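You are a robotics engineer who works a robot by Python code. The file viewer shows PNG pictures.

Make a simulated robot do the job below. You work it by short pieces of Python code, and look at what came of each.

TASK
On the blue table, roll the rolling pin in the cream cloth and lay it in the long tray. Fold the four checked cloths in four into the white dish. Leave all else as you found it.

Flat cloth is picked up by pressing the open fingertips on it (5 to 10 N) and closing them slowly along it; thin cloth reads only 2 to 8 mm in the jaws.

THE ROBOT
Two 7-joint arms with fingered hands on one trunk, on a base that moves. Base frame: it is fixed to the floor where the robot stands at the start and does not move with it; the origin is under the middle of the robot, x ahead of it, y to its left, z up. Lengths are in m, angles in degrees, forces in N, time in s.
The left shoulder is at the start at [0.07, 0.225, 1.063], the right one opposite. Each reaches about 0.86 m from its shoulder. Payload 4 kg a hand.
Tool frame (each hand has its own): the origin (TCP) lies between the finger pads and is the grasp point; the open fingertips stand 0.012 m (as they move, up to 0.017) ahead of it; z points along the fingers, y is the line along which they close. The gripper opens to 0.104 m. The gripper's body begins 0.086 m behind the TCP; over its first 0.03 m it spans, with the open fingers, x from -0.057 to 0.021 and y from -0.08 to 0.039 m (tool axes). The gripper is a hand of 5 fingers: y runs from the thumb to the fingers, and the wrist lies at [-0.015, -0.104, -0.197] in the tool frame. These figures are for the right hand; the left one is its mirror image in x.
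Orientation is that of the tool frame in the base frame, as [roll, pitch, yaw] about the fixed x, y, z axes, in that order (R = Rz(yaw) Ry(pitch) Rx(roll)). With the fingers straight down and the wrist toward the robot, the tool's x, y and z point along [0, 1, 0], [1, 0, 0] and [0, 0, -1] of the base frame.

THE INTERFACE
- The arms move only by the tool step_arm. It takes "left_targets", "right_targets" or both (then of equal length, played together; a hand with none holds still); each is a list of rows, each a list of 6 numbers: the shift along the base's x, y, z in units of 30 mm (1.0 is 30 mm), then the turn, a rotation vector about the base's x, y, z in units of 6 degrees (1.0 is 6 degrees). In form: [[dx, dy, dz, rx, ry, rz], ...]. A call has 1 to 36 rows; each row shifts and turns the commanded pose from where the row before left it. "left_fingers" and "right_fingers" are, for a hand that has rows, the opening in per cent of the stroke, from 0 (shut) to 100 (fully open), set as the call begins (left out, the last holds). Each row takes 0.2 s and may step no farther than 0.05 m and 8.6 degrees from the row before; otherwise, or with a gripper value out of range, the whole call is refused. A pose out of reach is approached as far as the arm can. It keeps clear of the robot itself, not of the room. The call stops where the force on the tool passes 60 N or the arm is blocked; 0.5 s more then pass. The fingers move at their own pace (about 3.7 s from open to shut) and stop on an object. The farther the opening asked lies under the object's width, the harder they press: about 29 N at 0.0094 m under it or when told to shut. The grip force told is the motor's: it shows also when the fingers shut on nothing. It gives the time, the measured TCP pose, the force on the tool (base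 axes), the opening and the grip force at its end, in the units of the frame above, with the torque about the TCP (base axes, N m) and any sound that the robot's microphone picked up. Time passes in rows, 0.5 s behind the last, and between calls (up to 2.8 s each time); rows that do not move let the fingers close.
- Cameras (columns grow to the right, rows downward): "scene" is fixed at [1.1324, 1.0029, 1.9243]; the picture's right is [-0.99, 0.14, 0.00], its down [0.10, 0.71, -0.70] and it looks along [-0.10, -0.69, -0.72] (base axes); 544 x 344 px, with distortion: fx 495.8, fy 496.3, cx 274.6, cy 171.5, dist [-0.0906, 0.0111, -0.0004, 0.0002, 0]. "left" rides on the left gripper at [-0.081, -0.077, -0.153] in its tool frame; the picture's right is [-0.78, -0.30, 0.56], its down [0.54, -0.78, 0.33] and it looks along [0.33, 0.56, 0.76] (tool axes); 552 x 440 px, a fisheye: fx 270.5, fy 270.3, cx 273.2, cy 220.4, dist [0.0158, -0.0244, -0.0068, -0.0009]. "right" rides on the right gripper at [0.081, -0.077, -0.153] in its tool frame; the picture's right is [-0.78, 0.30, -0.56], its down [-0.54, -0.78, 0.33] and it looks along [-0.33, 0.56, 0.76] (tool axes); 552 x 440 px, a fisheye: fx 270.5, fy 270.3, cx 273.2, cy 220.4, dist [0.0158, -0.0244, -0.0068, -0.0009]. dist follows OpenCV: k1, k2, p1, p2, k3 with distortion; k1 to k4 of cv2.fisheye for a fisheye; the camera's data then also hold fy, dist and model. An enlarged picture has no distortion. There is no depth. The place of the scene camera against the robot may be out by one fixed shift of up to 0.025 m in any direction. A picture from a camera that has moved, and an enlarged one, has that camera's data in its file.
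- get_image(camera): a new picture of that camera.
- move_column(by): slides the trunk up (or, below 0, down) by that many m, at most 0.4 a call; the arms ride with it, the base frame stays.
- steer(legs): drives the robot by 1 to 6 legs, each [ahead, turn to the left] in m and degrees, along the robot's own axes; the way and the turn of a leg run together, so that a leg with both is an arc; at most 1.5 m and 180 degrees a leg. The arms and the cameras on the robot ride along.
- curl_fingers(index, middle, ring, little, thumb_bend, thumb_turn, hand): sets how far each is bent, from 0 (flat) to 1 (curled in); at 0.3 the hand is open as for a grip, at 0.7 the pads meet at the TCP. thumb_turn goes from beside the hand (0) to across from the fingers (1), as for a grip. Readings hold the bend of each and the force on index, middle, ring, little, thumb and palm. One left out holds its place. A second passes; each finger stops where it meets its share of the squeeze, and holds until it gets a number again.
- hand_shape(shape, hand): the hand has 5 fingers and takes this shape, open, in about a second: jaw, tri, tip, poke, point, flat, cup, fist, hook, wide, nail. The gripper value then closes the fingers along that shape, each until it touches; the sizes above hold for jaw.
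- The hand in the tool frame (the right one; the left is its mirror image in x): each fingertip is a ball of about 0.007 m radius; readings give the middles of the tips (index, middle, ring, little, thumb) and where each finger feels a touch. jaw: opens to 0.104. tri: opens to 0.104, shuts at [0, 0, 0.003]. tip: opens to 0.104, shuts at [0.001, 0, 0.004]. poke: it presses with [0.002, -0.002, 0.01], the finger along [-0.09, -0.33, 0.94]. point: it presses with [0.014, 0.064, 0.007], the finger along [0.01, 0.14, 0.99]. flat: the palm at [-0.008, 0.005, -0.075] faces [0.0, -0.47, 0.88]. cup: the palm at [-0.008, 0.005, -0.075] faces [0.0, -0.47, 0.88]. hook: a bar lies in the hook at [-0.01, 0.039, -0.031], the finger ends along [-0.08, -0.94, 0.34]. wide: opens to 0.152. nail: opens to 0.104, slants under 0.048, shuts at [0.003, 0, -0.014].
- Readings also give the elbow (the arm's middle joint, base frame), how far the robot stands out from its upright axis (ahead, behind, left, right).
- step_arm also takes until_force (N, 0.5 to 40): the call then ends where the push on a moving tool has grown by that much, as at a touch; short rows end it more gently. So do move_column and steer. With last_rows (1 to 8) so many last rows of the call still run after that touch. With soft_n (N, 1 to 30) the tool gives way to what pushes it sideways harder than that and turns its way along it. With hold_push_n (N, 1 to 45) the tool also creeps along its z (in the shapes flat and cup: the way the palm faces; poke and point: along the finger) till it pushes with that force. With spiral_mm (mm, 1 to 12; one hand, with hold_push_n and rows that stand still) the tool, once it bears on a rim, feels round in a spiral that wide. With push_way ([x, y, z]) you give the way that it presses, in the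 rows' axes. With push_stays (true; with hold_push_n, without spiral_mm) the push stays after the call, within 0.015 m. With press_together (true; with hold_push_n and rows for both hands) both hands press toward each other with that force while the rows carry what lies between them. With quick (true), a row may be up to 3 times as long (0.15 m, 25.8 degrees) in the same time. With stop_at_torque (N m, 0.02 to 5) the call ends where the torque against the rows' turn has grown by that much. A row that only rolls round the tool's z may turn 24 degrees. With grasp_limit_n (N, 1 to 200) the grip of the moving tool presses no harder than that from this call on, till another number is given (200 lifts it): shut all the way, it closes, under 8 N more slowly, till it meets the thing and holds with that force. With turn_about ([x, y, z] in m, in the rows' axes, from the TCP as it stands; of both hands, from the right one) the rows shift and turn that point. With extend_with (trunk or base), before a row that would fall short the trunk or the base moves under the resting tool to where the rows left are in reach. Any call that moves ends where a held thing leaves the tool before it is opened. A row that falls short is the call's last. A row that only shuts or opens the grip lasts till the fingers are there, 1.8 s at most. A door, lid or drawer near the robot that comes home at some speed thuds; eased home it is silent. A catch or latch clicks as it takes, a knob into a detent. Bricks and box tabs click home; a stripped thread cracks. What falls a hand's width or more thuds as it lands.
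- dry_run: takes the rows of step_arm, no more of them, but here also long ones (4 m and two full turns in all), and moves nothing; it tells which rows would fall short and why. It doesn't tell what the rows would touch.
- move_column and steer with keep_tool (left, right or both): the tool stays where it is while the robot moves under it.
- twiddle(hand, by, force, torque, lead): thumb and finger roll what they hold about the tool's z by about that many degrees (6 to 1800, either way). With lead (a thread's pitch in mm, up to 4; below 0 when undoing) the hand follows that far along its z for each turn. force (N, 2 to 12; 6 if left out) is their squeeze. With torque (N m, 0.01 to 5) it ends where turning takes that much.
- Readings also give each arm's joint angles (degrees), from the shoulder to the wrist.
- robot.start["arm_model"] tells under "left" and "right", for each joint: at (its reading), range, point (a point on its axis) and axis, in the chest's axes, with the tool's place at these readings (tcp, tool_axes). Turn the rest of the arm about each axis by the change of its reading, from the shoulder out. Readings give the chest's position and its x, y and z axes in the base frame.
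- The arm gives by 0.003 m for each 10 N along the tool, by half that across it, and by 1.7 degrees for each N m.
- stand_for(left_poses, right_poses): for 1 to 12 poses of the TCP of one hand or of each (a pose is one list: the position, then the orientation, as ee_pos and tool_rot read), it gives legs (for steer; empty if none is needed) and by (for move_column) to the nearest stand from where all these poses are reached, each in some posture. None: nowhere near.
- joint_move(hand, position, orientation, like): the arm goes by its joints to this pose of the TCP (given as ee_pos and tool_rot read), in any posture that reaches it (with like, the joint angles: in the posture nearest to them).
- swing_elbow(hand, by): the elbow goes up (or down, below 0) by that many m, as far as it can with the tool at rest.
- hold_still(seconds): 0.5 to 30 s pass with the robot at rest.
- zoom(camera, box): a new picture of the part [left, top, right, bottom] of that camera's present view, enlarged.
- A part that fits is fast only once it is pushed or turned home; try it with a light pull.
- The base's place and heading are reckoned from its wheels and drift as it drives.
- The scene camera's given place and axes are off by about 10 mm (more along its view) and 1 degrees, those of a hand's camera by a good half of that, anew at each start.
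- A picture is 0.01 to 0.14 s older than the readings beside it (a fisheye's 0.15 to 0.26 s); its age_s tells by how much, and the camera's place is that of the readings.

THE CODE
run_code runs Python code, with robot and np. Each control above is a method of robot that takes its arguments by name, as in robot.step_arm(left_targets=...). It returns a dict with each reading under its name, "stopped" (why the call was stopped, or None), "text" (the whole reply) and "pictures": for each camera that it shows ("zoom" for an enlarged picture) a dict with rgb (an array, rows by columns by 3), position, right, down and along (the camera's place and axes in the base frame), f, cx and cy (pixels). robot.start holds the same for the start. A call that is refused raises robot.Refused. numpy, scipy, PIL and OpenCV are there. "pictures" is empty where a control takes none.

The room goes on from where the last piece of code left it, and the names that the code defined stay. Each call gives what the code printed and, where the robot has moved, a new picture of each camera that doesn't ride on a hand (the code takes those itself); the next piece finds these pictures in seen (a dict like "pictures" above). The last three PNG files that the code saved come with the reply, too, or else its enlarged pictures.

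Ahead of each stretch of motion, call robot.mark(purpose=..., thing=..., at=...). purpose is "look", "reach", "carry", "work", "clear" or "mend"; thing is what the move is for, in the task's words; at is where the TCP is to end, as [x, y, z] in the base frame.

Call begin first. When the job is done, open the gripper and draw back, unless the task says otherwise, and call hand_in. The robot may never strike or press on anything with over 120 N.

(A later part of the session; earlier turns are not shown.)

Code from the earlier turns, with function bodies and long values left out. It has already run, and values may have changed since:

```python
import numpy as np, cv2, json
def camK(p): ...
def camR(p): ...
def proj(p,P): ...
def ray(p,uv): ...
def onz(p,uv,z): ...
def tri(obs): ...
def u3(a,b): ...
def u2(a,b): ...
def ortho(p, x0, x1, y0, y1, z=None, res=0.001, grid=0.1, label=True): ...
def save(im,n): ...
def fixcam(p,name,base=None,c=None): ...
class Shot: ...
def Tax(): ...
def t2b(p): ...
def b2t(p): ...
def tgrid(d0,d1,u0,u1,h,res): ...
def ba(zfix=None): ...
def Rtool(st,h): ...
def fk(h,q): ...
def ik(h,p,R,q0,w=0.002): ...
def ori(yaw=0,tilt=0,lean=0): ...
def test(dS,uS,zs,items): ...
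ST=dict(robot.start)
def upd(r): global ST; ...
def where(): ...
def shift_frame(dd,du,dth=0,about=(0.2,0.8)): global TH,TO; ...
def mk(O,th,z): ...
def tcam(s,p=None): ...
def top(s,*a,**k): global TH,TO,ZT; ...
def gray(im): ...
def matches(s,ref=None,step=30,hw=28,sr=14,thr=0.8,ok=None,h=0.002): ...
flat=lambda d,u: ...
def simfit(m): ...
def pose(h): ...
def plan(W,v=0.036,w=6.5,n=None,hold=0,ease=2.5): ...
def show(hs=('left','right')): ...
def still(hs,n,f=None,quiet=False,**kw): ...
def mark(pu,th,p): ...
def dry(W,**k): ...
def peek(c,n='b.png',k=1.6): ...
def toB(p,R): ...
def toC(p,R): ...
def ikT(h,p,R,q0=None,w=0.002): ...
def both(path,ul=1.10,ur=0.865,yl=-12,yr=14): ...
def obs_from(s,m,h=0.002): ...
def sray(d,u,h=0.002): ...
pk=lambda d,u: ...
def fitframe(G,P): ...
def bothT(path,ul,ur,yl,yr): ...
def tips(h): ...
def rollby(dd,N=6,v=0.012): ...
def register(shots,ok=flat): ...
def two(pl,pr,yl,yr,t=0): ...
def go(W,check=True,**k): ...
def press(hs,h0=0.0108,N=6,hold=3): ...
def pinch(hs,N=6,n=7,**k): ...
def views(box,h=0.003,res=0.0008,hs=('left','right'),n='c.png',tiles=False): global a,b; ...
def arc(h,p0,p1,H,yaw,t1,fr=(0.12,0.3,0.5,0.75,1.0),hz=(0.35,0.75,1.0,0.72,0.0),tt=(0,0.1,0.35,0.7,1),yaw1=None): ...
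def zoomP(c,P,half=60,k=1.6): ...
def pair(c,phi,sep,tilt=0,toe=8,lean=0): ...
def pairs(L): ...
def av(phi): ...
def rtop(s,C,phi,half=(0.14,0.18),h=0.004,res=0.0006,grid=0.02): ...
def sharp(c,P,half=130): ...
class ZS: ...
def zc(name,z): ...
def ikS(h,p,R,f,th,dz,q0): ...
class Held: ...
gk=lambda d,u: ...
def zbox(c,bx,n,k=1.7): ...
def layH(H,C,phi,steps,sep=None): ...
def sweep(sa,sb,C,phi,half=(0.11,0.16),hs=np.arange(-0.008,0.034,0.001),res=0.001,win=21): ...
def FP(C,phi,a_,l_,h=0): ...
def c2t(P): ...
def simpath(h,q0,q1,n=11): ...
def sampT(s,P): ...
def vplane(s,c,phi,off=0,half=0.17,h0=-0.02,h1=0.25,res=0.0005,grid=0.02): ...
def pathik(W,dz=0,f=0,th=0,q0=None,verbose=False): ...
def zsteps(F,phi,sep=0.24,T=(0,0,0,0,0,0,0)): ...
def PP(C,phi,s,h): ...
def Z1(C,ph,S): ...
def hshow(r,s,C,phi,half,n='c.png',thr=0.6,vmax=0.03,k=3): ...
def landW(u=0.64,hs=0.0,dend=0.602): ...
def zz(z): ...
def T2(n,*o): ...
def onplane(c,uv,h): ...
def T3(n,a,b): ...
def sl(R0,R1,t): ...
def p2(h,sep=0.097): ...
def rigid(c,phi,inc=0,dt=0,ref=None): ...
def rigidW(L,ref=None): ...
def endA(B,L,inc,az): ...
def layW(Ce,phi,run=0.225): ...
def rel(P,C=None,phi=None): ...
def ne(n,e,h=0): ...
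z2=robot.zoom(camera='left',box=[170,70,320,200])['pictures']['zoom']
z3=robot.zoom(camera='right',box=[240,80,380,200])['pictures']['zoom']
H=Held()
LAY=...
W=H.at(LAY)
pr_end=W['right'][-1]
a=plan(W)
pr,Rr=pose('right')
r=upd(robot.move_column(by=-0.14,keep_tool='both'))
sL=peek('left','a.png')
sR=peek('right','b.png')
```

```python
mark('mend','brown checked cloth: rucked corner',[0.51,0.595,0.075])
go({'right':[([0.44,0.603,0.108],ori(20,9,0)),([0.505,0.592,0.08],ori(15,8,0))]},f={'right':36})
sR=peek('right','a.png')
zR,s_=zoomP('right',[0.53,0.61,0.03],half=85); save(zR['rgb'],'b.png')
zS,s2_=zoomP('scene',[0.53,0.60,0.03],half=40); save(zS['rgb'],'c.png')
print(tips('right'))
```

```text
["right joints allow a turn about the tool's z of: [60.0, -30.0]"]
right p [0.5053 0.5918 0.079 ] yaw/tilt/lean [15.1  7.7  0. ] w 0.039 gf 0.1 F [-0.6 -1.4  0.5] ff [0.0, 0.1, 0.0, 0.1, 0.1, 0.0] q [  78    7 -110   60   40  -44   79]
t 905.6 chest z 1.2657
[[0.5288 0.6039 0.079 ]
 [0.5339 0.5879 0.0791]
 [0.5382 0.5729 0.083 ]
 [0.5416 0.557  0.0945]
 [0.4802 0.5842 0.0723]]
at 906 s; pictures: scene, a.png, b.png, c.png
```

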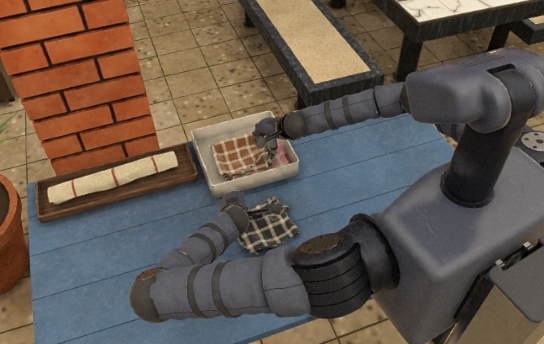

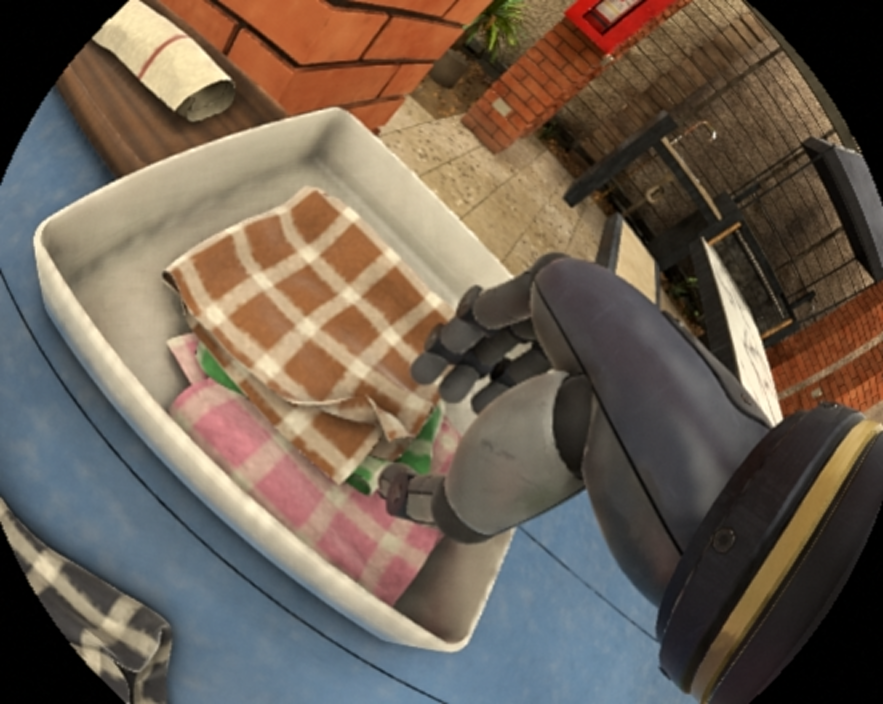

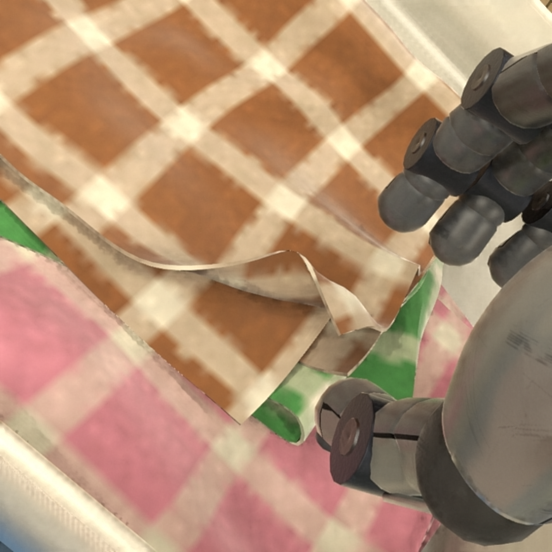

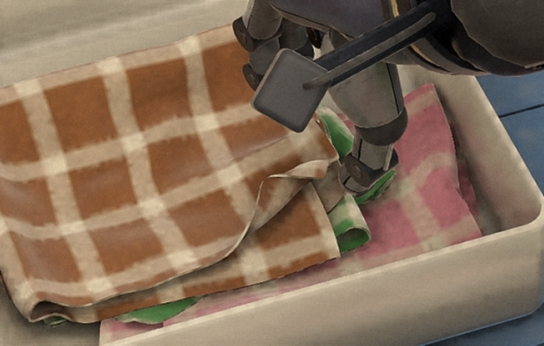

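```python
cR=tcam(s_,zR); cS=tcam(s2_,zS); c2=tcam(sL,z2); c3=tcam(sR,z3)
print(c2['position'],c3['position'],cR['position'])
def big(z,box,k=4):
    im=z['rgb'][box[1]:box[3],box[0]:box[2]]; im=cv2.resize(im,None,fx=k,fy=k,interpolation=cv2.INTER_CUBIC)
    for x in range((box[0]//20+1)*20,box[2],20): cv2.putText(im,str(x),((x-box[0])*k-10,12),0,0.35,(0,0,255),1); cv2.line(im,((x-box[0])*k,14),((x-box[0])*k,22),(0,0,255),1)
    for y in range((box[1]//20+1)*20,box[3],20): cv2.putText(im,str(y),(0,(y-box[1])*k+4),0,0.35,(0,0,255),1); cv2.line(im,(24,(y-box[1])*k),(32,(y-box[1])*k),(0,0,255),1)
    return im
save(big(z2,[220,260,420,460]),'a.png'); save(big(zR,[200,210,440,450]),'b.png'); save(big(z3,[140,280,340,480]),'c.png')
```

```text
[0.2313 0.3708 0.3089] [0.2493 0.3411 0.3105] [0.3943 0.6393 0.2195]
at 906 s; pictures: a.png, b.png, c.png
```

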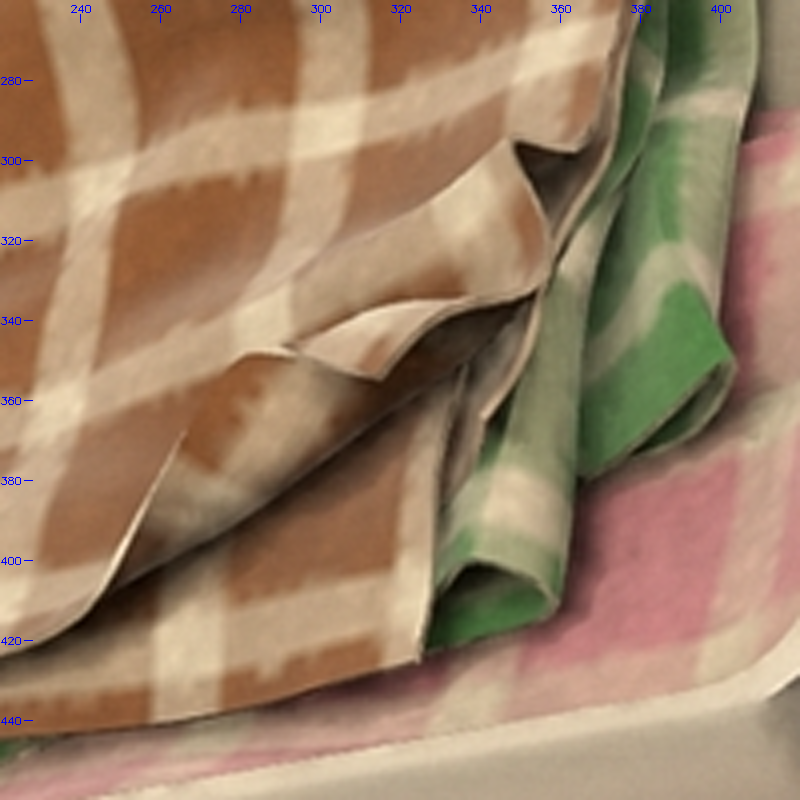

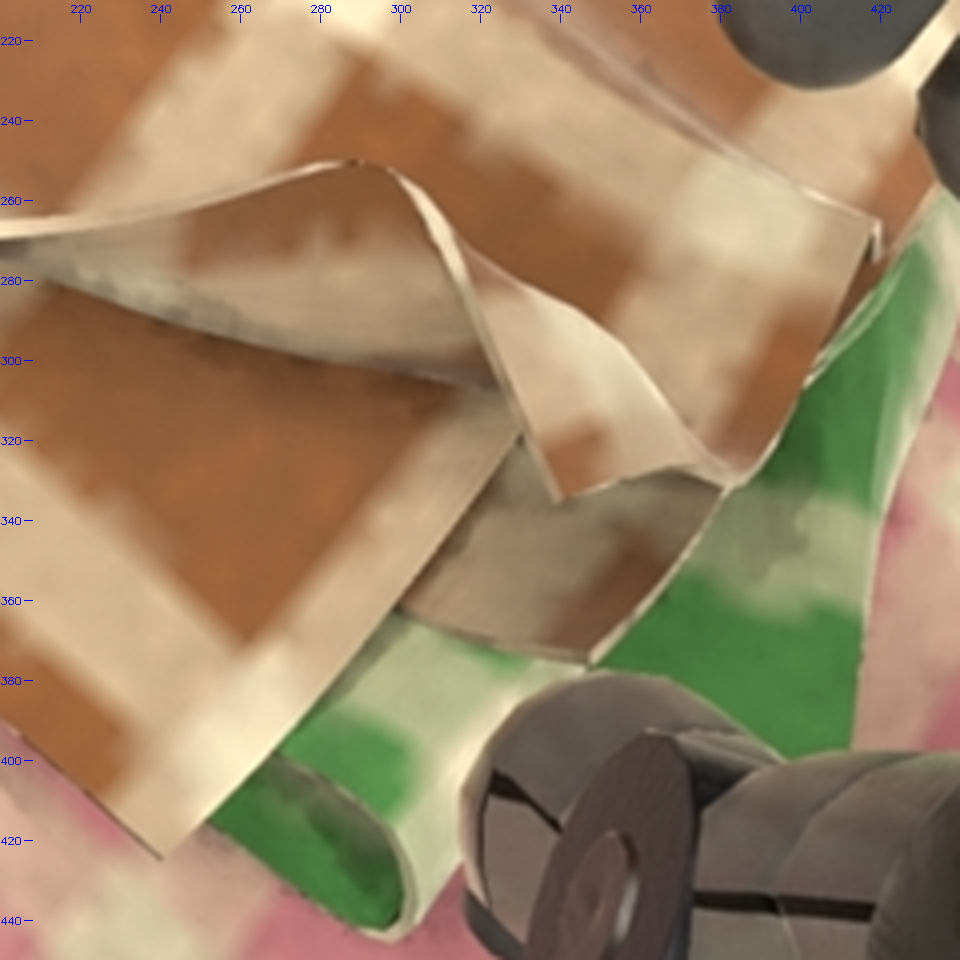

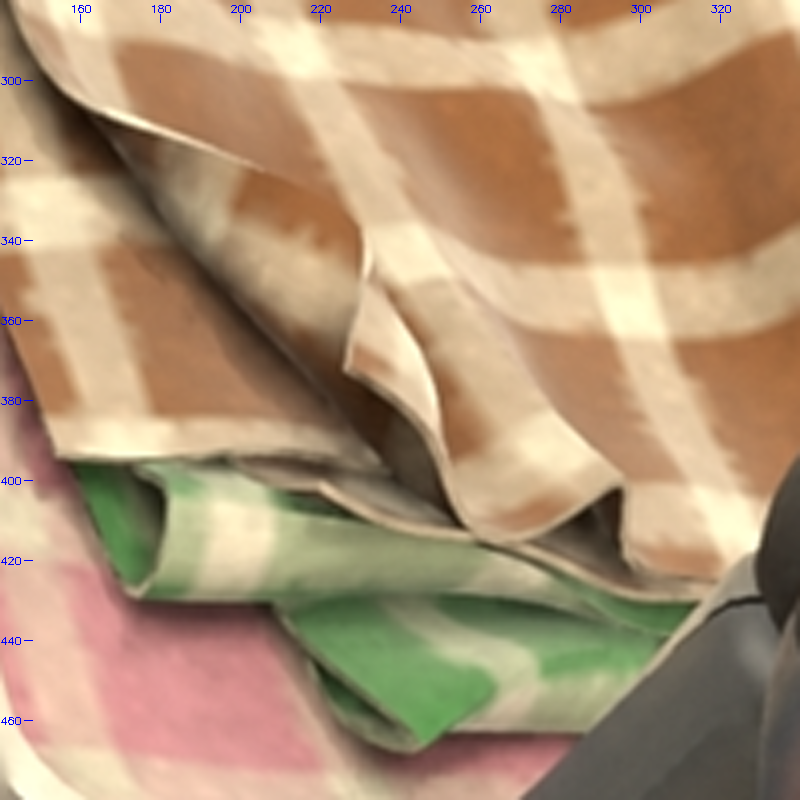

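```python
pts={'corner':[(315,355),(340,335),(226,372)],'corner2':[(325,425),(240,424),(154,394)],'corner3':[(340,364),(347,376),(220,402)],'pleat':[(348,295),(419,266),(295,401)],'apex':[(283,348),(292,251),(231,340)],'low':[(354,333),(383,331),(260,415)]}
for k,v in pts.items():
    X,e=tri([(c2,v[0]),(cR,v[1]),(c3,v[2])]); print(k,X.round(4),e)
```

```text
corner [0.5155 0.59   0.0383] [0.0019, 0.0009, 0.0027]
corner2 [0.4892 0.5922 0.0143] [0.0024, 0.0006, 0.0029]
corner3 [0.5134 0.579  0.03  ] [0.0025, 0.0004, 0.0028]
pleat [0.5571 0.5805 0.0346] [0.0018, 0.0011, 0.0027]
apex [0.5287 0.6145 0.0347] [0.0027, 0.0003, 0.0024]
low [0.5365 0.576  0.0272] [0.0025, 0.0005, 0.0023]
at 906 s; pictures: none, as the robot has not moved
```

```python
R_=ori(10,8,-6)
mark('mend','brown checked cloth: smooth the rucked corner',[0.557,0.601,0.034])
go({'right':[([0.548,0.599,0.066],R_),([0.558,0.601,0.048],R_),([0.557,0.601,0.034],R_)]},f={'right':12},v=0.014)
print(tips('right'))
zR,s_=zoomP('right',[0.53,0.61,0.03],half=85); save(zR['rgb'],'b.png')
zS,s2_=zoomP('scene',[0.53,0.60,0.03],half=40); save(zS['rgb'],'c.png')
```

```text
right hand would fall short: row 8 (row 8: the arm is stretched; short by 0.004 m and 0.0 degrees; the last pose is in reach with the trunk moved by -0.05 m; with extend_with the robot looks for a place from which the rows are in reach)
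Traceback (most recent call last):
  File "code330", line 3, in <module>
    go({'right':[([0.548,0.599,0.066],R_),([0.558,0.601,0.048],R_),([0.557,0.601,0.034],R_)]},f={'right':12},v=0.014)
    ~~^^^^^^^^^^^^^^^^^^^^^^^^^^^^^^^^^^^^^^^^^^^^^^^^^^^^^^^^^^^^^^^^^^^^^^^^^^^^^^^^^^^^^^^^^^^^^^^^^^^^^^^^^^^^^^^
  File "code46", line 9, in go
    print('\n'.join(l for l in r['text'].split('\n') if 'fingertips at' not in l)); raise RuntimeError('not in reach; nothing moved')
                                                                                    ^^^^^^^^^^^^^^^^^^^^^^^^^^^^^^^^^^^^^^^^^^^^^^^^^
RuntimeError: not in reach; nothing moved
at 906 s; pictures: scene
```

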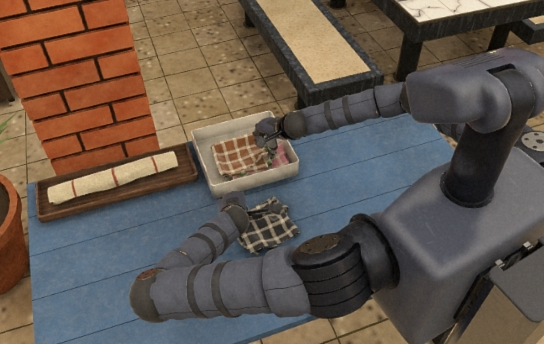

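```python
mark('mend','brown checked cloth: smooth the rucked corner',[0.557,0.601,0.034])
r=upd(robot.move_column(by=-0.04,keep_tool='both')); print(r['stopped'])
go({'right':[([0.548,0.599,0.066],R_),([0.558,0.601,0.048],R_),([0.557,0.601,0.034],R_)]},f={'right':12},v=0.014)
print(tips('right')); show(['left'])
zR,s_=zoomP('right',[0.53,0.61,0.03],half=85); save(zR['rgb'],'b.png')
zS,s2_=zoomP('scene',[0.53,0.60,0.03],half=40); save(zS['rgb'],'c.png')
```

```text
None
["right joints allow a turn about the tool's z of: [10.0, -30.0]"]
right p [0.5561 0.6015 0.033 ] yaw/tilt/lean [10.1  8.2 -5.8] w 0.0135 gf 0.0 F [ 1.  -0.8  1.2] ff [0.0, 0.1, 0.0, 0.0, 0.0, 0.0] q [ 72  -7 -99  30  41 -45  62]
t 909.2 chest z 1.2249
[[0.568  0.6096 0.0299]
 [0.5715 0.5928 0.0317]
 [0.5743 0.5774 0.0378]
 [0.5763 0.5628 0.052 ]
 [0.5432 0.599  0.0292]]
left p [0.3279 0.7227 0.0238] yaw/tilt/lean [-7.5 10.5 -6.9] w 0.0 gf 28.6 F [ 0.2 -0.7  0.4] ff [0.0, 0.0, 0.0, 0.0, 0.0, 0.0] q [ 57  52 -90 106  18 -37  71]
t 909.2 chest z 1.2249
at 909 s; pictures: scene, b.png, c.png
```

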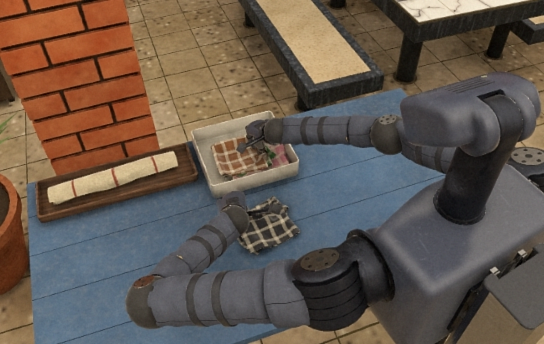

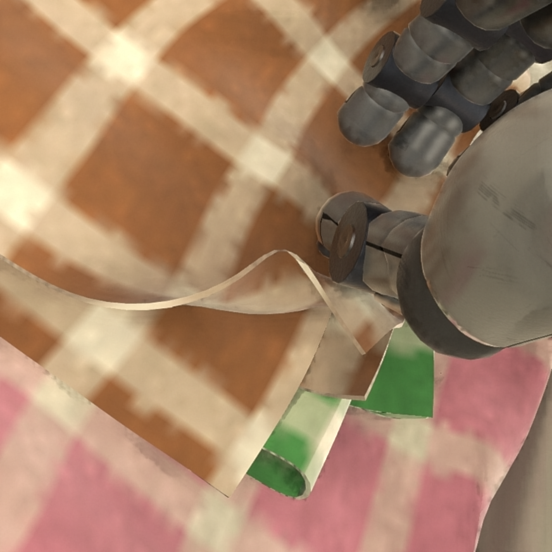

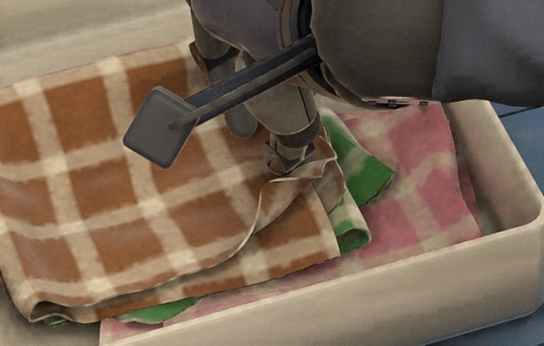

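```python
tho=np.array(ST['right_fingertips'])[4]; print(tho)
def TH_(p,tilt): 
    R=ori(10,tilt,-6); return (np.array(p)-R@tho,R)
W={'right':[TH_([0.536,0.599,0.029],14),TH_([0.52,0.599,0.0285],15),TH_([0.503,0.599,0.028],12),TH_([0.489,0.599,0.029],8),TH_([0.488,0.598,0.05],6),TH_([0.487,0.594,0.085],6)]}
mark('mend','brown checked cloth: smooth the rucked corner',W['right'][3][0])
go(W,v=0.011,w=4)
sR=peek('right','a.png')
zR,s_=zoomP('right',[0.53,0.61,0.03],half=85); save(zR['rgb'],'b.png')
zS,s2_=zoomP('scene',[0.53,0.63,0.03],half=45); save(zS['rgb'],'c.png')
```

```text
[ 0.     -0.0136  0.0019]
["right joints allow a turn about the tool's z of: [50.0, -80.0]"]
right p [0.5011 0.5957 0.0888] yaw/tilt/lean [ 9.8  6.1 -6.5] w 0.0135 gf 0.1 F [-0.5 -1.6 -1. ] ff [0.0, 0.1, 0.0, 0.0, 0.0, 0.0] q [ 74   5 -91  62  34 -65  68]
t 912.2 chest z 1.2245
at 912 s; pictures: scene, a.png, b.png, c.png
```

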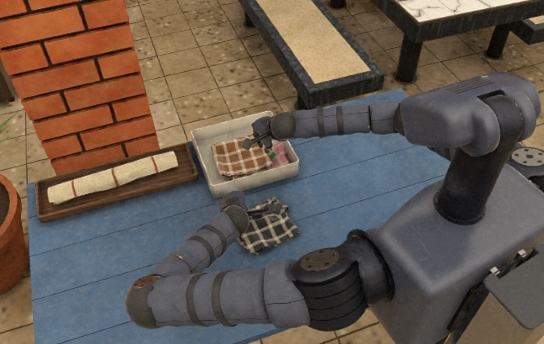

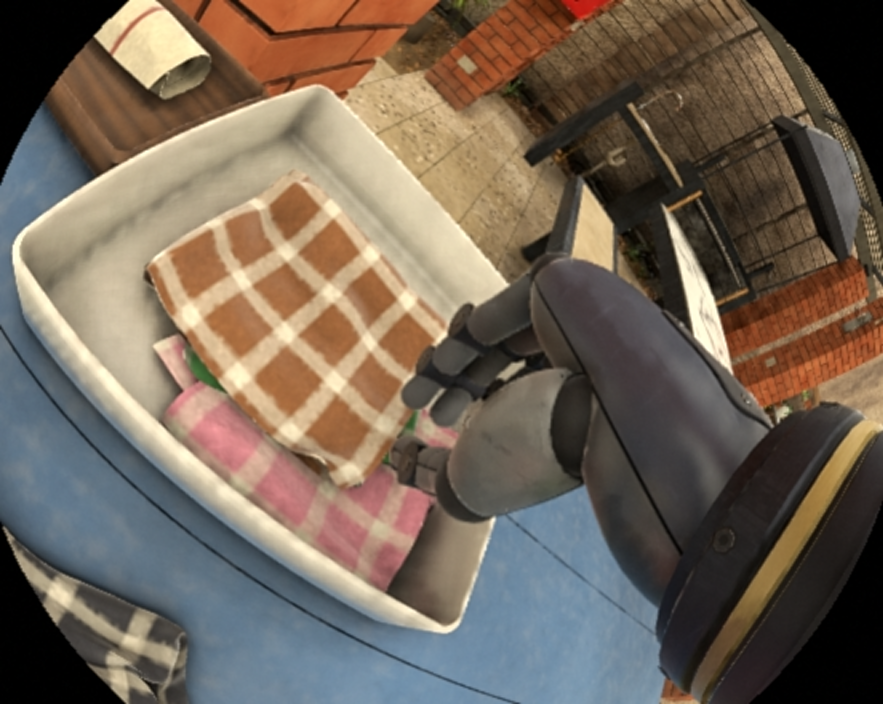

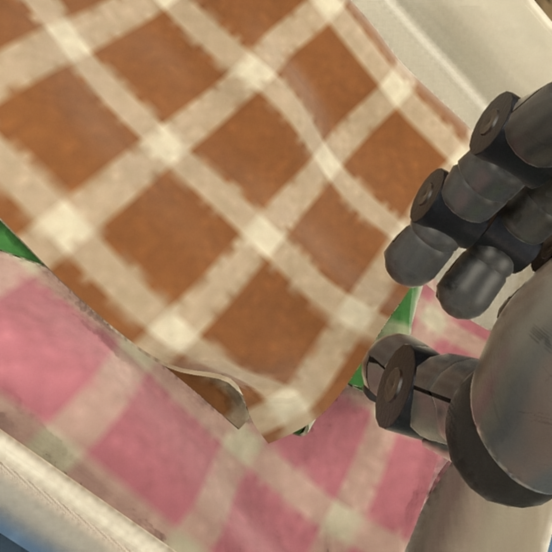

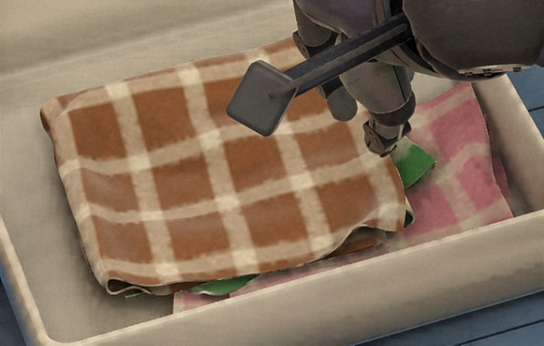

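```python
mark('reach','black checked cloth: fold end',[0.338,0.628,0.06])
go({'right':[([0.42,0.605,0.105],ori(17,7,0)),([0.355,0.622,0.09],ori(22,7,5)),([0.338,0.627,0.062],ori(23,6,7))]},f={'right':54})
sL=peek('left','a.png'); sR=peek('right','b.png')
save(np.hstack([top(sL,0.20,0.42,0.55,0.78,h=0.012,res=0.0004,grid=0.02),top(sR,0.20,0.42,0.55,0.78,h=0.012,res=0.0004,grid=0.02)]),'c.png')
print(tips('right'))
```

```text
["right joints allow a turn about the tool's z of: [130.0, -50.0]"]
right p [0.337  0.6274 0.0614] yaw/tilt/lean [23.2  5.9  7.4] w 0.0543 gf 0.1 F [ 1.6 -0.5  0.4] ff [0.0, 0.0, 0.0, 0.0, 0.1, 0.0] q [ 66  18 -94  97  24 -63  82]
t 914.3 chest z 1.2255
[[0.3664 0.6474 0.0618]
 [0.3748 0.6321 0.0594]
 [0.3797 0.6164 0.0612]
 [0.3871 0.602  0.0715]
 [0.3042 0.6137 0.0539]]
at 914 s; pictures: scene, a.png, b.png, c.png
```

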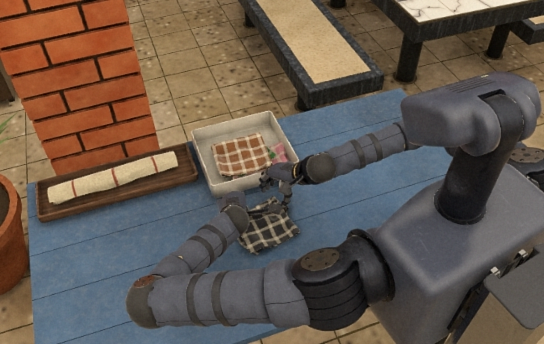

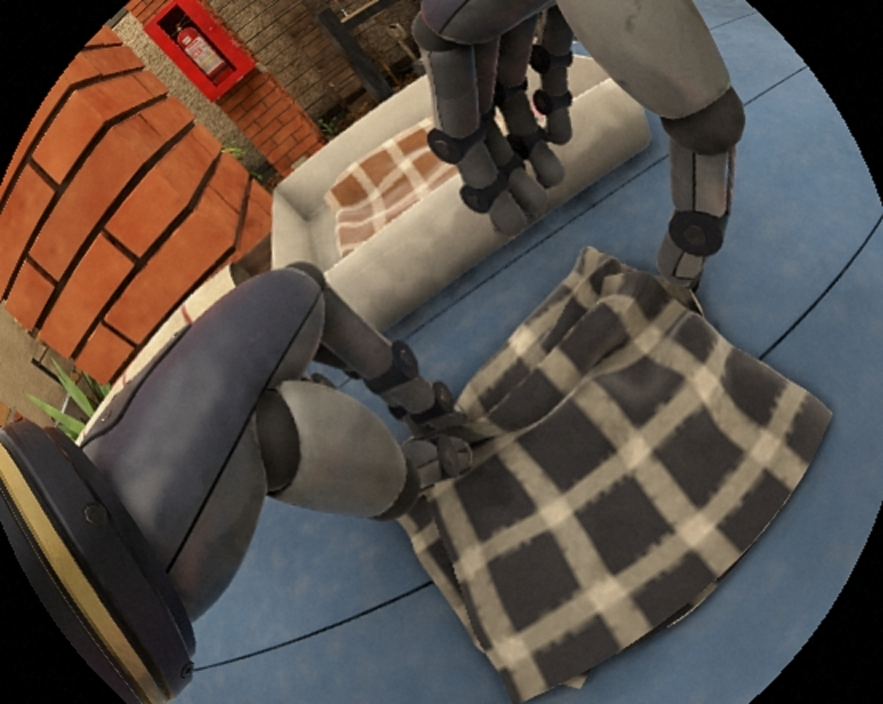

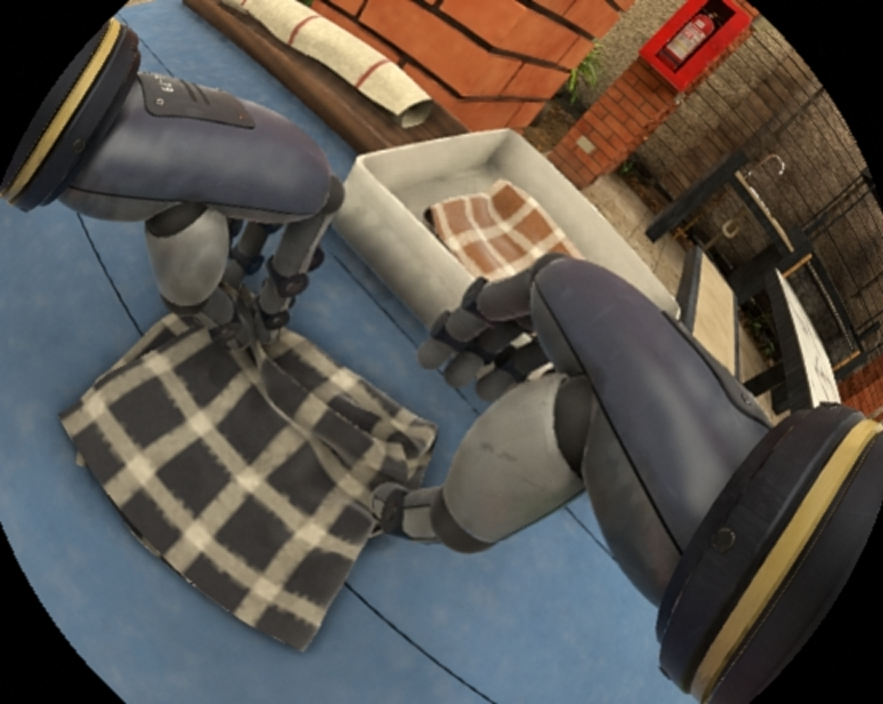

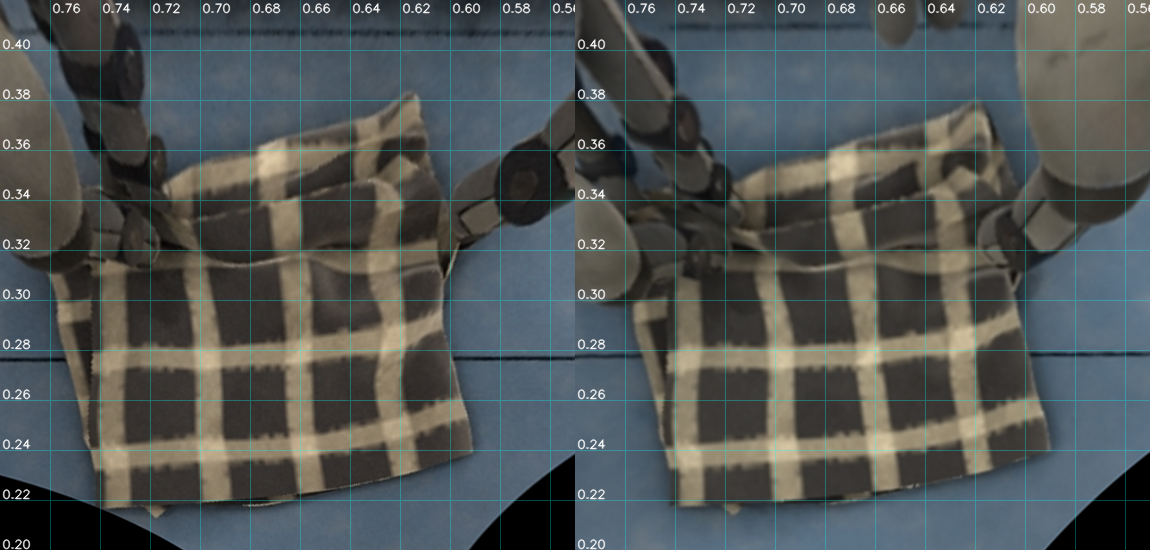

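```python
R_=ori(23,3.5,8)
mark('reach','black checked cloth: fold end',[0.354,0.631,0.015])
go({'right':[([0.353,0.631,0.04],R_),([0.354,0.631,0.016],R_)]},f={'right':43},v=0.014,hold=1)
print(tips('right'))
sL=peek('left','a.png')
pinch(['right'],3,9)
sL=peek('left','b.png'); sR=peek('right','c.png')
```

```text
["right joints allow a turn about the tool's z of: [100.0, -40.0]"]
right p [0.3549 0.631  0.016 ] yaw/tilt/lean [22.8  3.6  7.7] w 0.0448 gf 0.1 F [ 0.2 -0.  -0.1] ff [0.0, 0.2, 0.1, 0.0, 0.0, 0.0] q [ 63  15 -94  87  25 -57  80]
t 915.9 chest z 1.2255
[[0.3793 0.6478 0.0152]
 [0.3869 0.6326 0.0126]
 [0.3929 0.6178 0.0145]
 [0.4002 0.6027 0.0237]
 [0.3277 0.62   0.0113]]
["right joints allow a turn about the tool's z of: [90.0, -40.0]"]
right p [0.3541 0.6318 0.0143] yaw/tilt/lean [22.8  3.7  7.8] w 0.0 gf 29.2 F [1.  1.  3.4] ff [0.0, 0.0, 0.1, 0.0, 0.0, 0.1] q [ 62  15 -94  87  25 -56  80]
t 920.7 chest z 1.2255
right [[0.0044, 0.0054, 0.0042], [-0.0124, 0.0029, 0.0045], [-0.0273, 0.0007, 0.0008], [0.0004, -0.0099, 0.003]]
at 921 s; pictures: scene, a.png, b.png, c.png
```

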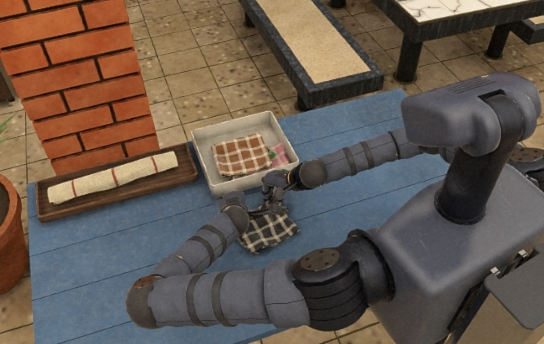

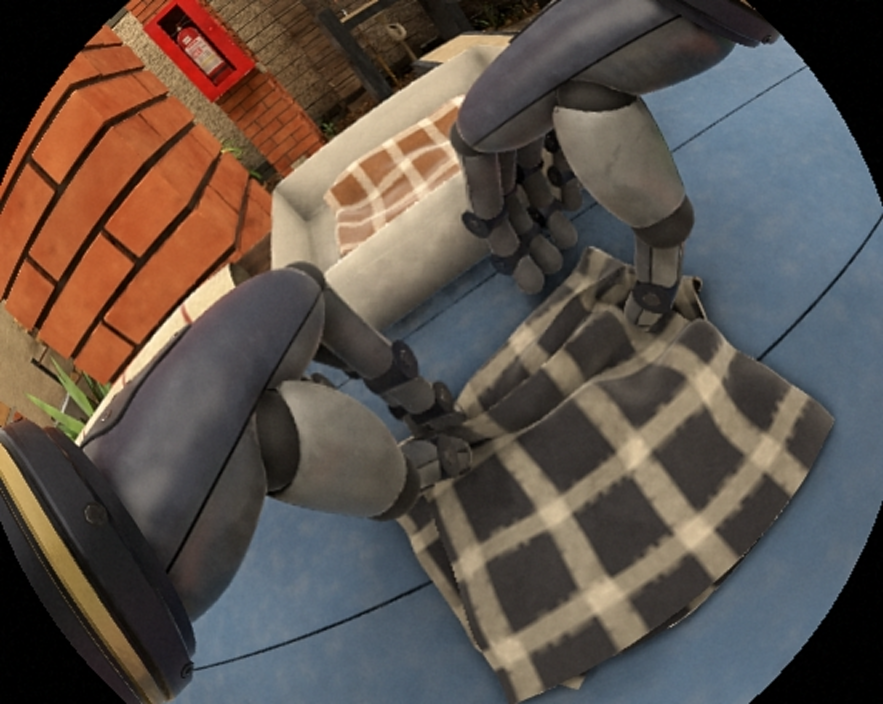

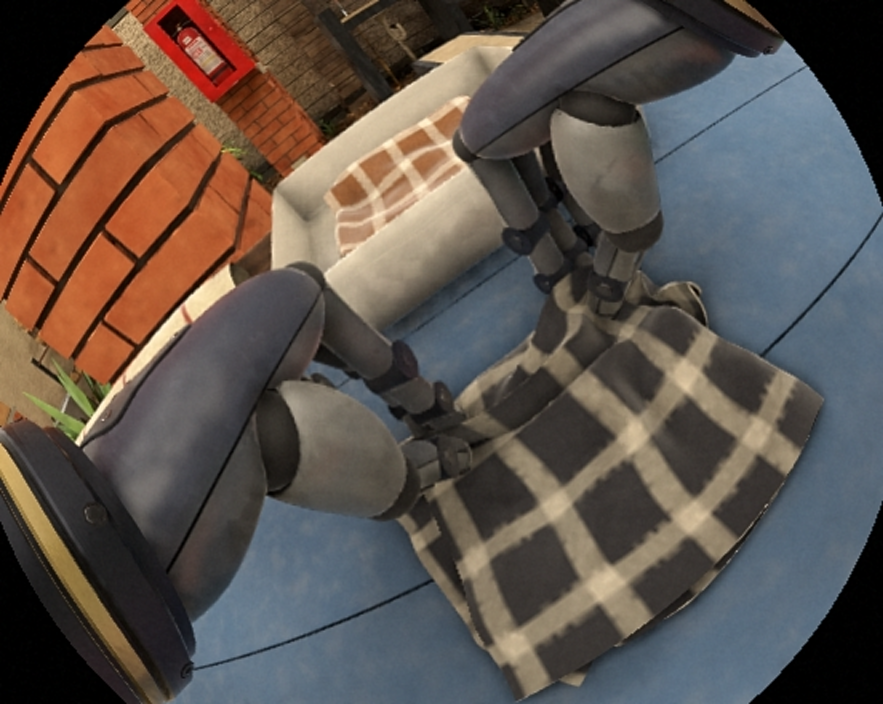

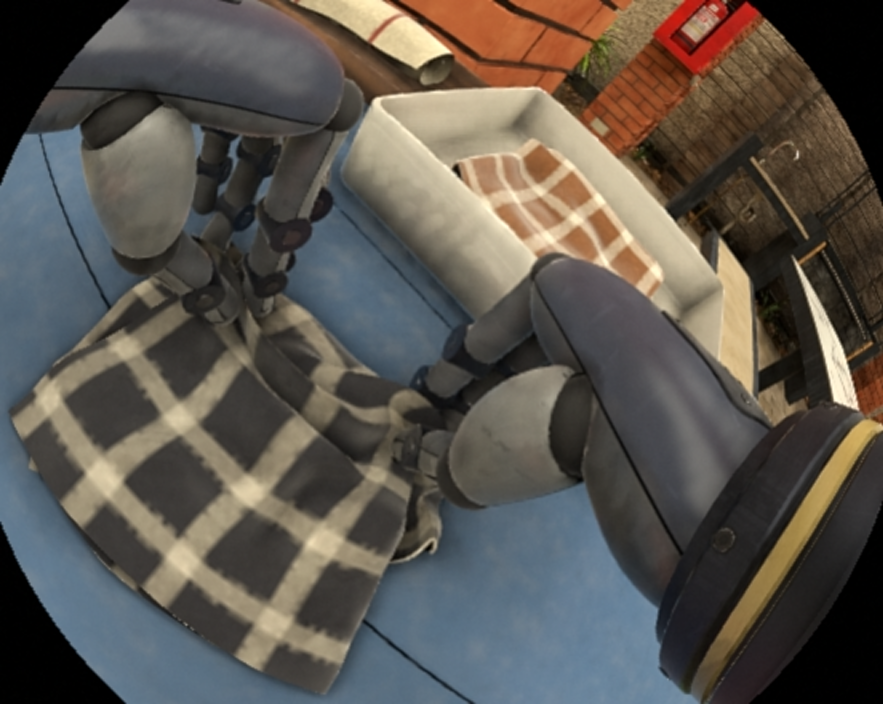

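```python
H=Held(); print(H.c,H.phi,H.sep)
W=pairs([([0.333,0.677,0.06],13,0.095,7,15,7.5),([0.322,0.672,0.125],8,0.095,5,15,8),([0.335,0.66,0.185],2,0.095,4,15,8)])
mark('carry','black checked cloth',[0.335,0.66,0.185])
LAND=[([0.40,0.654,0.194],0,0.095,5,15,8),([0.455,0.652,0.192],0,0.095,6,15,8),([0.478,0.652,0.165],0,0.095,7,15,8),([0.505,0.652,0.138],0,0.095,8,15,8),([0.548,0.652,0.108],0,0.095,11,15,8),([0.585,0.652,0.083],0,0.095,14,15,8),([0.607,0.652,0.062],0,0.095,15,15,8)]
WW={h:W[h]+pairs(LAND)[h] for h in W}
for dz in [0,-0.04,-0.08,-0.12,-0.16]: print(dz,pathik(W,dz),pathik(WW,dz))
go(W,v=0.024)
for h in ['left','right']: print(h,np.array(ST[h+'_fingertips'])[[0,1,2,4]].round(4).tolist())
sL=peek('left','a.png'); sR=peek('right','b.png')
zS,s2_=zoomP('scene',[0.33,0.66,0.11],half=55); save(zS['rgb'],'c.png')
```

```text
[0.3407 0.6772 0.0192] 16.386222265682676 0.09463191850533305
0 {'left': (np.float64(28.0), 0.0), 'right': (np.float64(38.0), 0.0)} {'left': (np.float64(5.0), 0.0154), 'right': (np.float64(14.0), 0.0)}
-0.04 {'left': (np.float64(26.0), 0.0), 'right': (np.float64(37.0), 0.0)} {'left': (np.float64(5.0), 0.0047), 'right': (np.float64(22.0), 0.0)}
-0.08 {'left': (np.float64(25.0), 0.0), 'right': (np.float64(37.0), 0.0)} {'left': (np.float64(18.0), 0.0), 'right': (np.float64(25.0), 0.0)}
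-0.12 {'left': (np.float64(24.0), 0.0), 'right': (np.float64(37.0), 0.0)} {'left': (np.float64(24.0), 0.0), 'right': (np.float64(27.0), 0.0)}
-0.16 {'left': (np.float64(23.0), 0.0), 'right': (np.float64(37.0), 0.0)} {'left': (np.float64(23.0), 0.0), 'right': (np.float64(28.0), 0.0)}
["left joints allow a turn about the tool's z of: [190.0, -140.0]", "right joints allow a turn about the tool's z of: [110.0, -220.0]"]
left p [0.3336 0.7074 0.1852] yaw/tilt/lean [-13.    4.2  -8.2] w 0.0 gf 29.3 F [-0.5 -0.9 -0.7] ff [0.0, 0.0, 0.0, 0.0, 0.0, 0.0] q [ 80  54 -87 113  59 -51  48]
right p [0.3371 0.6122 0.184 ] yaw/tilt/lean [17.1  3.9  7.9] w 0.0 gf 29.4 F [ 0.3 -0.5 -1.6] ff [0.0, 0.1, 0.0, 0.1, 0.0, 0.1] q [ 76  20 -85 106  39 -79  82]
t 923.1 chest z 1.2245
left [[-0.0065, 0.0038, 0.0044], [0.0054, 0.0047, 0.0045], [0.0279, -0.0007, 0.0003], [-0.0008, -0.0107, 0.0036]]
right [[0.0044, 0.0054, 0.0042], [-0.0124, 0.0029, 0.0045], [-0.0273, 0.0007, 0.0008], [0.0004, -0.0099, 0.003]]
at 924 s; pictures: scene, a.png, b.png, c.png
```

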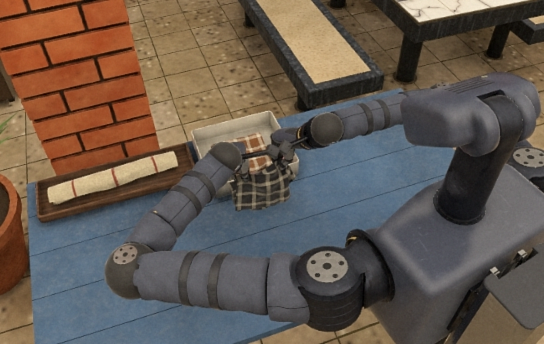

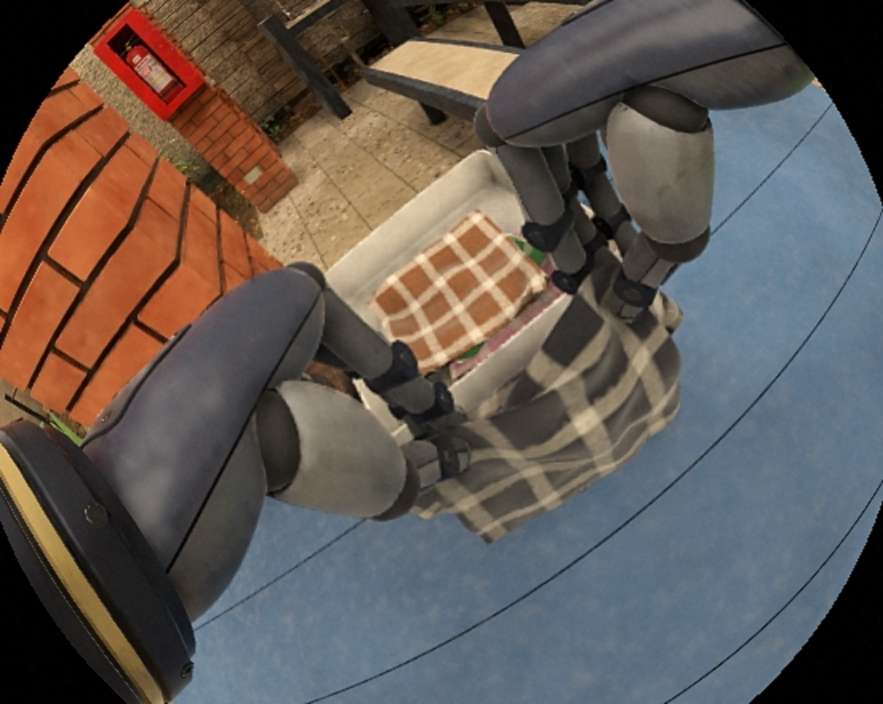

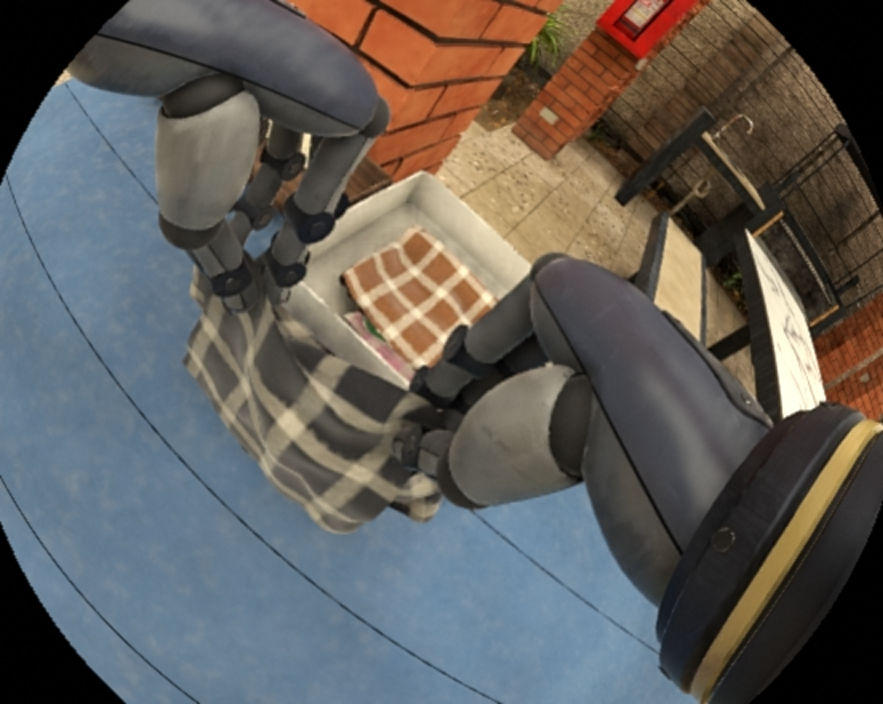

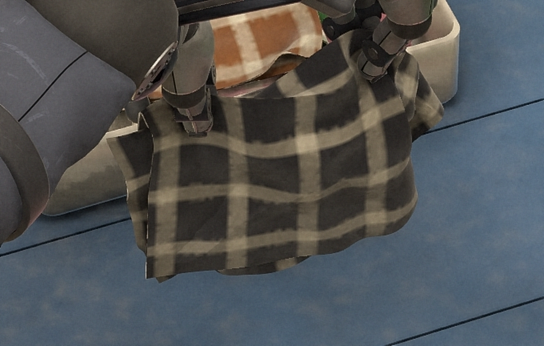

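```python
zl=robot.zoom(camera='left',box=[350,130,470,270])['pictures']['zoom']; save(zl['rgb'],'a.png')
zr=robot.zoom(camera='right',box=[190,240,310,360])['pictures']['zoom']; save(zr['rgb'],'b.png')
zs,s3_=zoomP('scene',[0.34,0.60,0.13],half=25); save(zs['rgb'],'c.png')
sL=Shot('left',False); sR=Shot('right',False)
cl=tcam(sL,zl); cr=tcam(sR,zr); cs=tcam(s3_,zs); print(cl['position'],cr['position'],cs['position'])
```

```text
[0.2397 0.6716 0.3388] [0.2392 0.6379 0.3389] [-0.4871  0.9146  1.1145]
at 924 s; pictures: a.png, b.png, c.png
```

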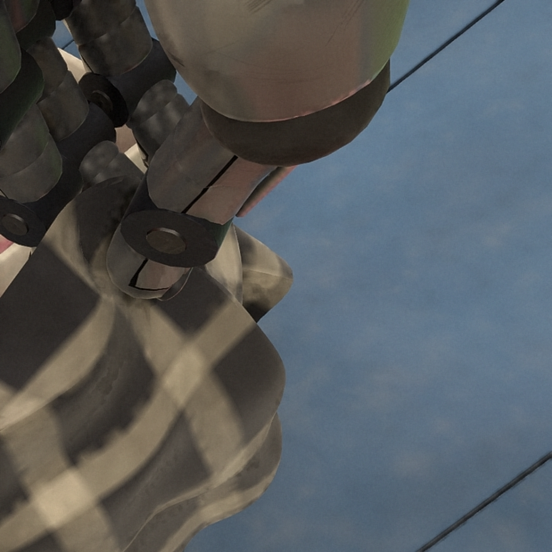

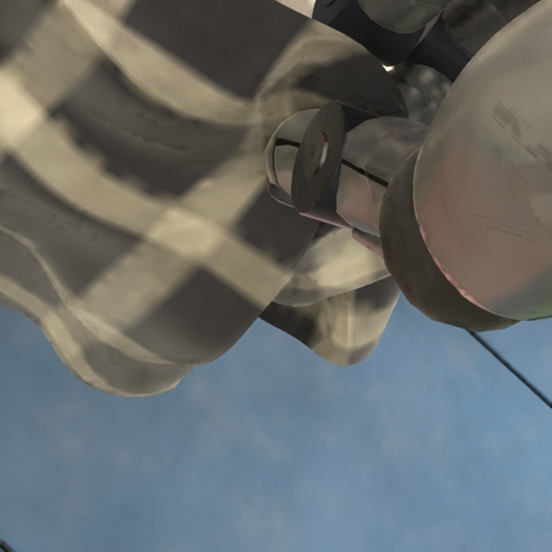

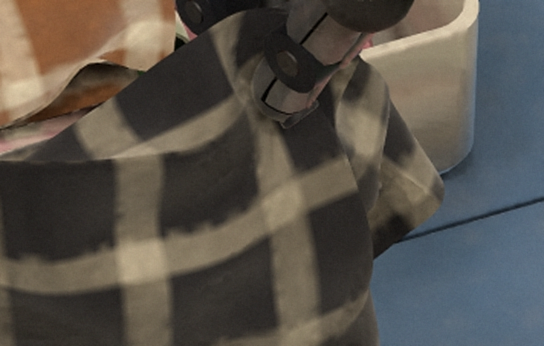

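```python
print(tri([(cl,(293,275)),(cr,(350,362)),(cs,(444,195))]))
print(tri([(cl,(293,275)),(cr,(350,362))]))
cS2=tcam(s2_,zS)
print(tri([(cl,(280,450)),(cr,(150,395)),(cS2,(412,225))]))
for nm,uv in [('nearL',(147,277)),('innerL',(160,280)),('far bottom',(255,274)),('nearR',(410,228))]:
    v=ray(cS2,uv); p0=np.array(cS2['position'])
    print(nm,[(p0+v*(d-p0[0])/v[0]).round(3).tolist() for d in (0.31,0.335,0.36)])
```

```text
(array([0.3372, 0.562 , 0.1088]), [0.0013, 0.0036, 0.0047])
(array([0.3302, 0.5707, 0.1245]), [0.0002, 0.0002])
(array([0.321 , 0.5837, 0.0434]), [0.001, 0.0026, 0.0016])
nearL [[0.31, 0.739, 0.08], [0.335, 0.734, 0.047], [0.36, 0.728, 0.015]]
innerL [[0.31, 0.732, 0.074], [0.335, 0.727, 0.041], [0.36, 0.721, 0.008]]
far bottom [[0.31, 0.679, 0.055], [0.335, 0.672, 0.022], [0.36, 0.664, -0.012]]
nearR [[0.31, 0.588, 0.055], [0.335, 0.577, 0.022], [0.36, 0.567, -0.012]]
at 924 s; pictures: none, as the robot has not moved
```

```python
LAY=[([0.25,0.665,0.178],4,0.095,2,15,8),([0.185,0.668,0.16],6,0.095,0,15,8),([0.195,0.669,0.133],6,0.095,1,15,8),([0.235,0.67,0.093],6,0.095,3,15,8),([0.288,0.671,0.056],6,0.095,6,15,8),([0.338,0.672,0.037],6,0.095,8,15,8)]
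W=pairs(LAY); print(pathik(W,0))
a=plan(W,v=0.028); r=robot.dry_run(**a); print(r['text'][:400])
if 'every row is in reach' in r['text']:
    mark('mend','black checked cloth: shift the right pinch to the midline',[0.338,0.672,0.037])
    go(W,v=0.028,check=False)
    sL=peek('left','a.png'); sR=peek('right','b.png')
    save(np.hstack([top(sL,0.16,0.40,0.54,0.79,h=0.006,res=0.00045,grid=0.02),top(sR,0.16,0.40,0.54,0.79,h=0.006,res=0.00045,grid=0.02)]),'c.png')
```

```text
{'left': (np.float64(3.0), 0.0), 'right': (np.float64(20.0), 0.0)}
every row is in reach
left fingertips at the last pose, as now bent (base frame): [[1.034, 0.187, 0.835], [1.045, 0.185, 0.832], [1.068, 0.191, 0.834], [1.083, 0.19, 0.844], [1.038, 0.2, 0.832]]
right fingertips at the last pose, as now bent (base frame): [[0.957, 0.162, 0.835], [0.941, 0.154, 0.832], [0.926, 0.149, 0.834], [0.912, 0.139, 0.844], [0.944, 0.172, 0.834]]
["left joints allow a turn about the tool's z of: [40.0, -140.0]", "right joints allow a turn about the tool's z of: [120.0, -160.0]"]
left p [0.3332 0.7188 0.0363] yaw/tilt/lean [-9.   7.8 -8.1] w 0.0 gf 29.0 F [-0.8 -0.6  0.3] ff [0.0, 0.1, 0.1, 0.0, 0.0, 0.0] q [ 63  51 -93 105  28 -36  66]
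right p [0.3425 0.6245 0.037 ] yaw/tilt/lean [20.8  7.6  8.1] w 0.0 gf 29.0 F [ 0.3 -1.5 -0.1] ff [0.0, 0.0, 0.1, 0.0, 0.0, 0.1] q [ 65  18 -98  95  20 -61  89]
t 927.3 chest z 1.2248
at 928 s; pictures: scene, a.png, b.png, c.png
```

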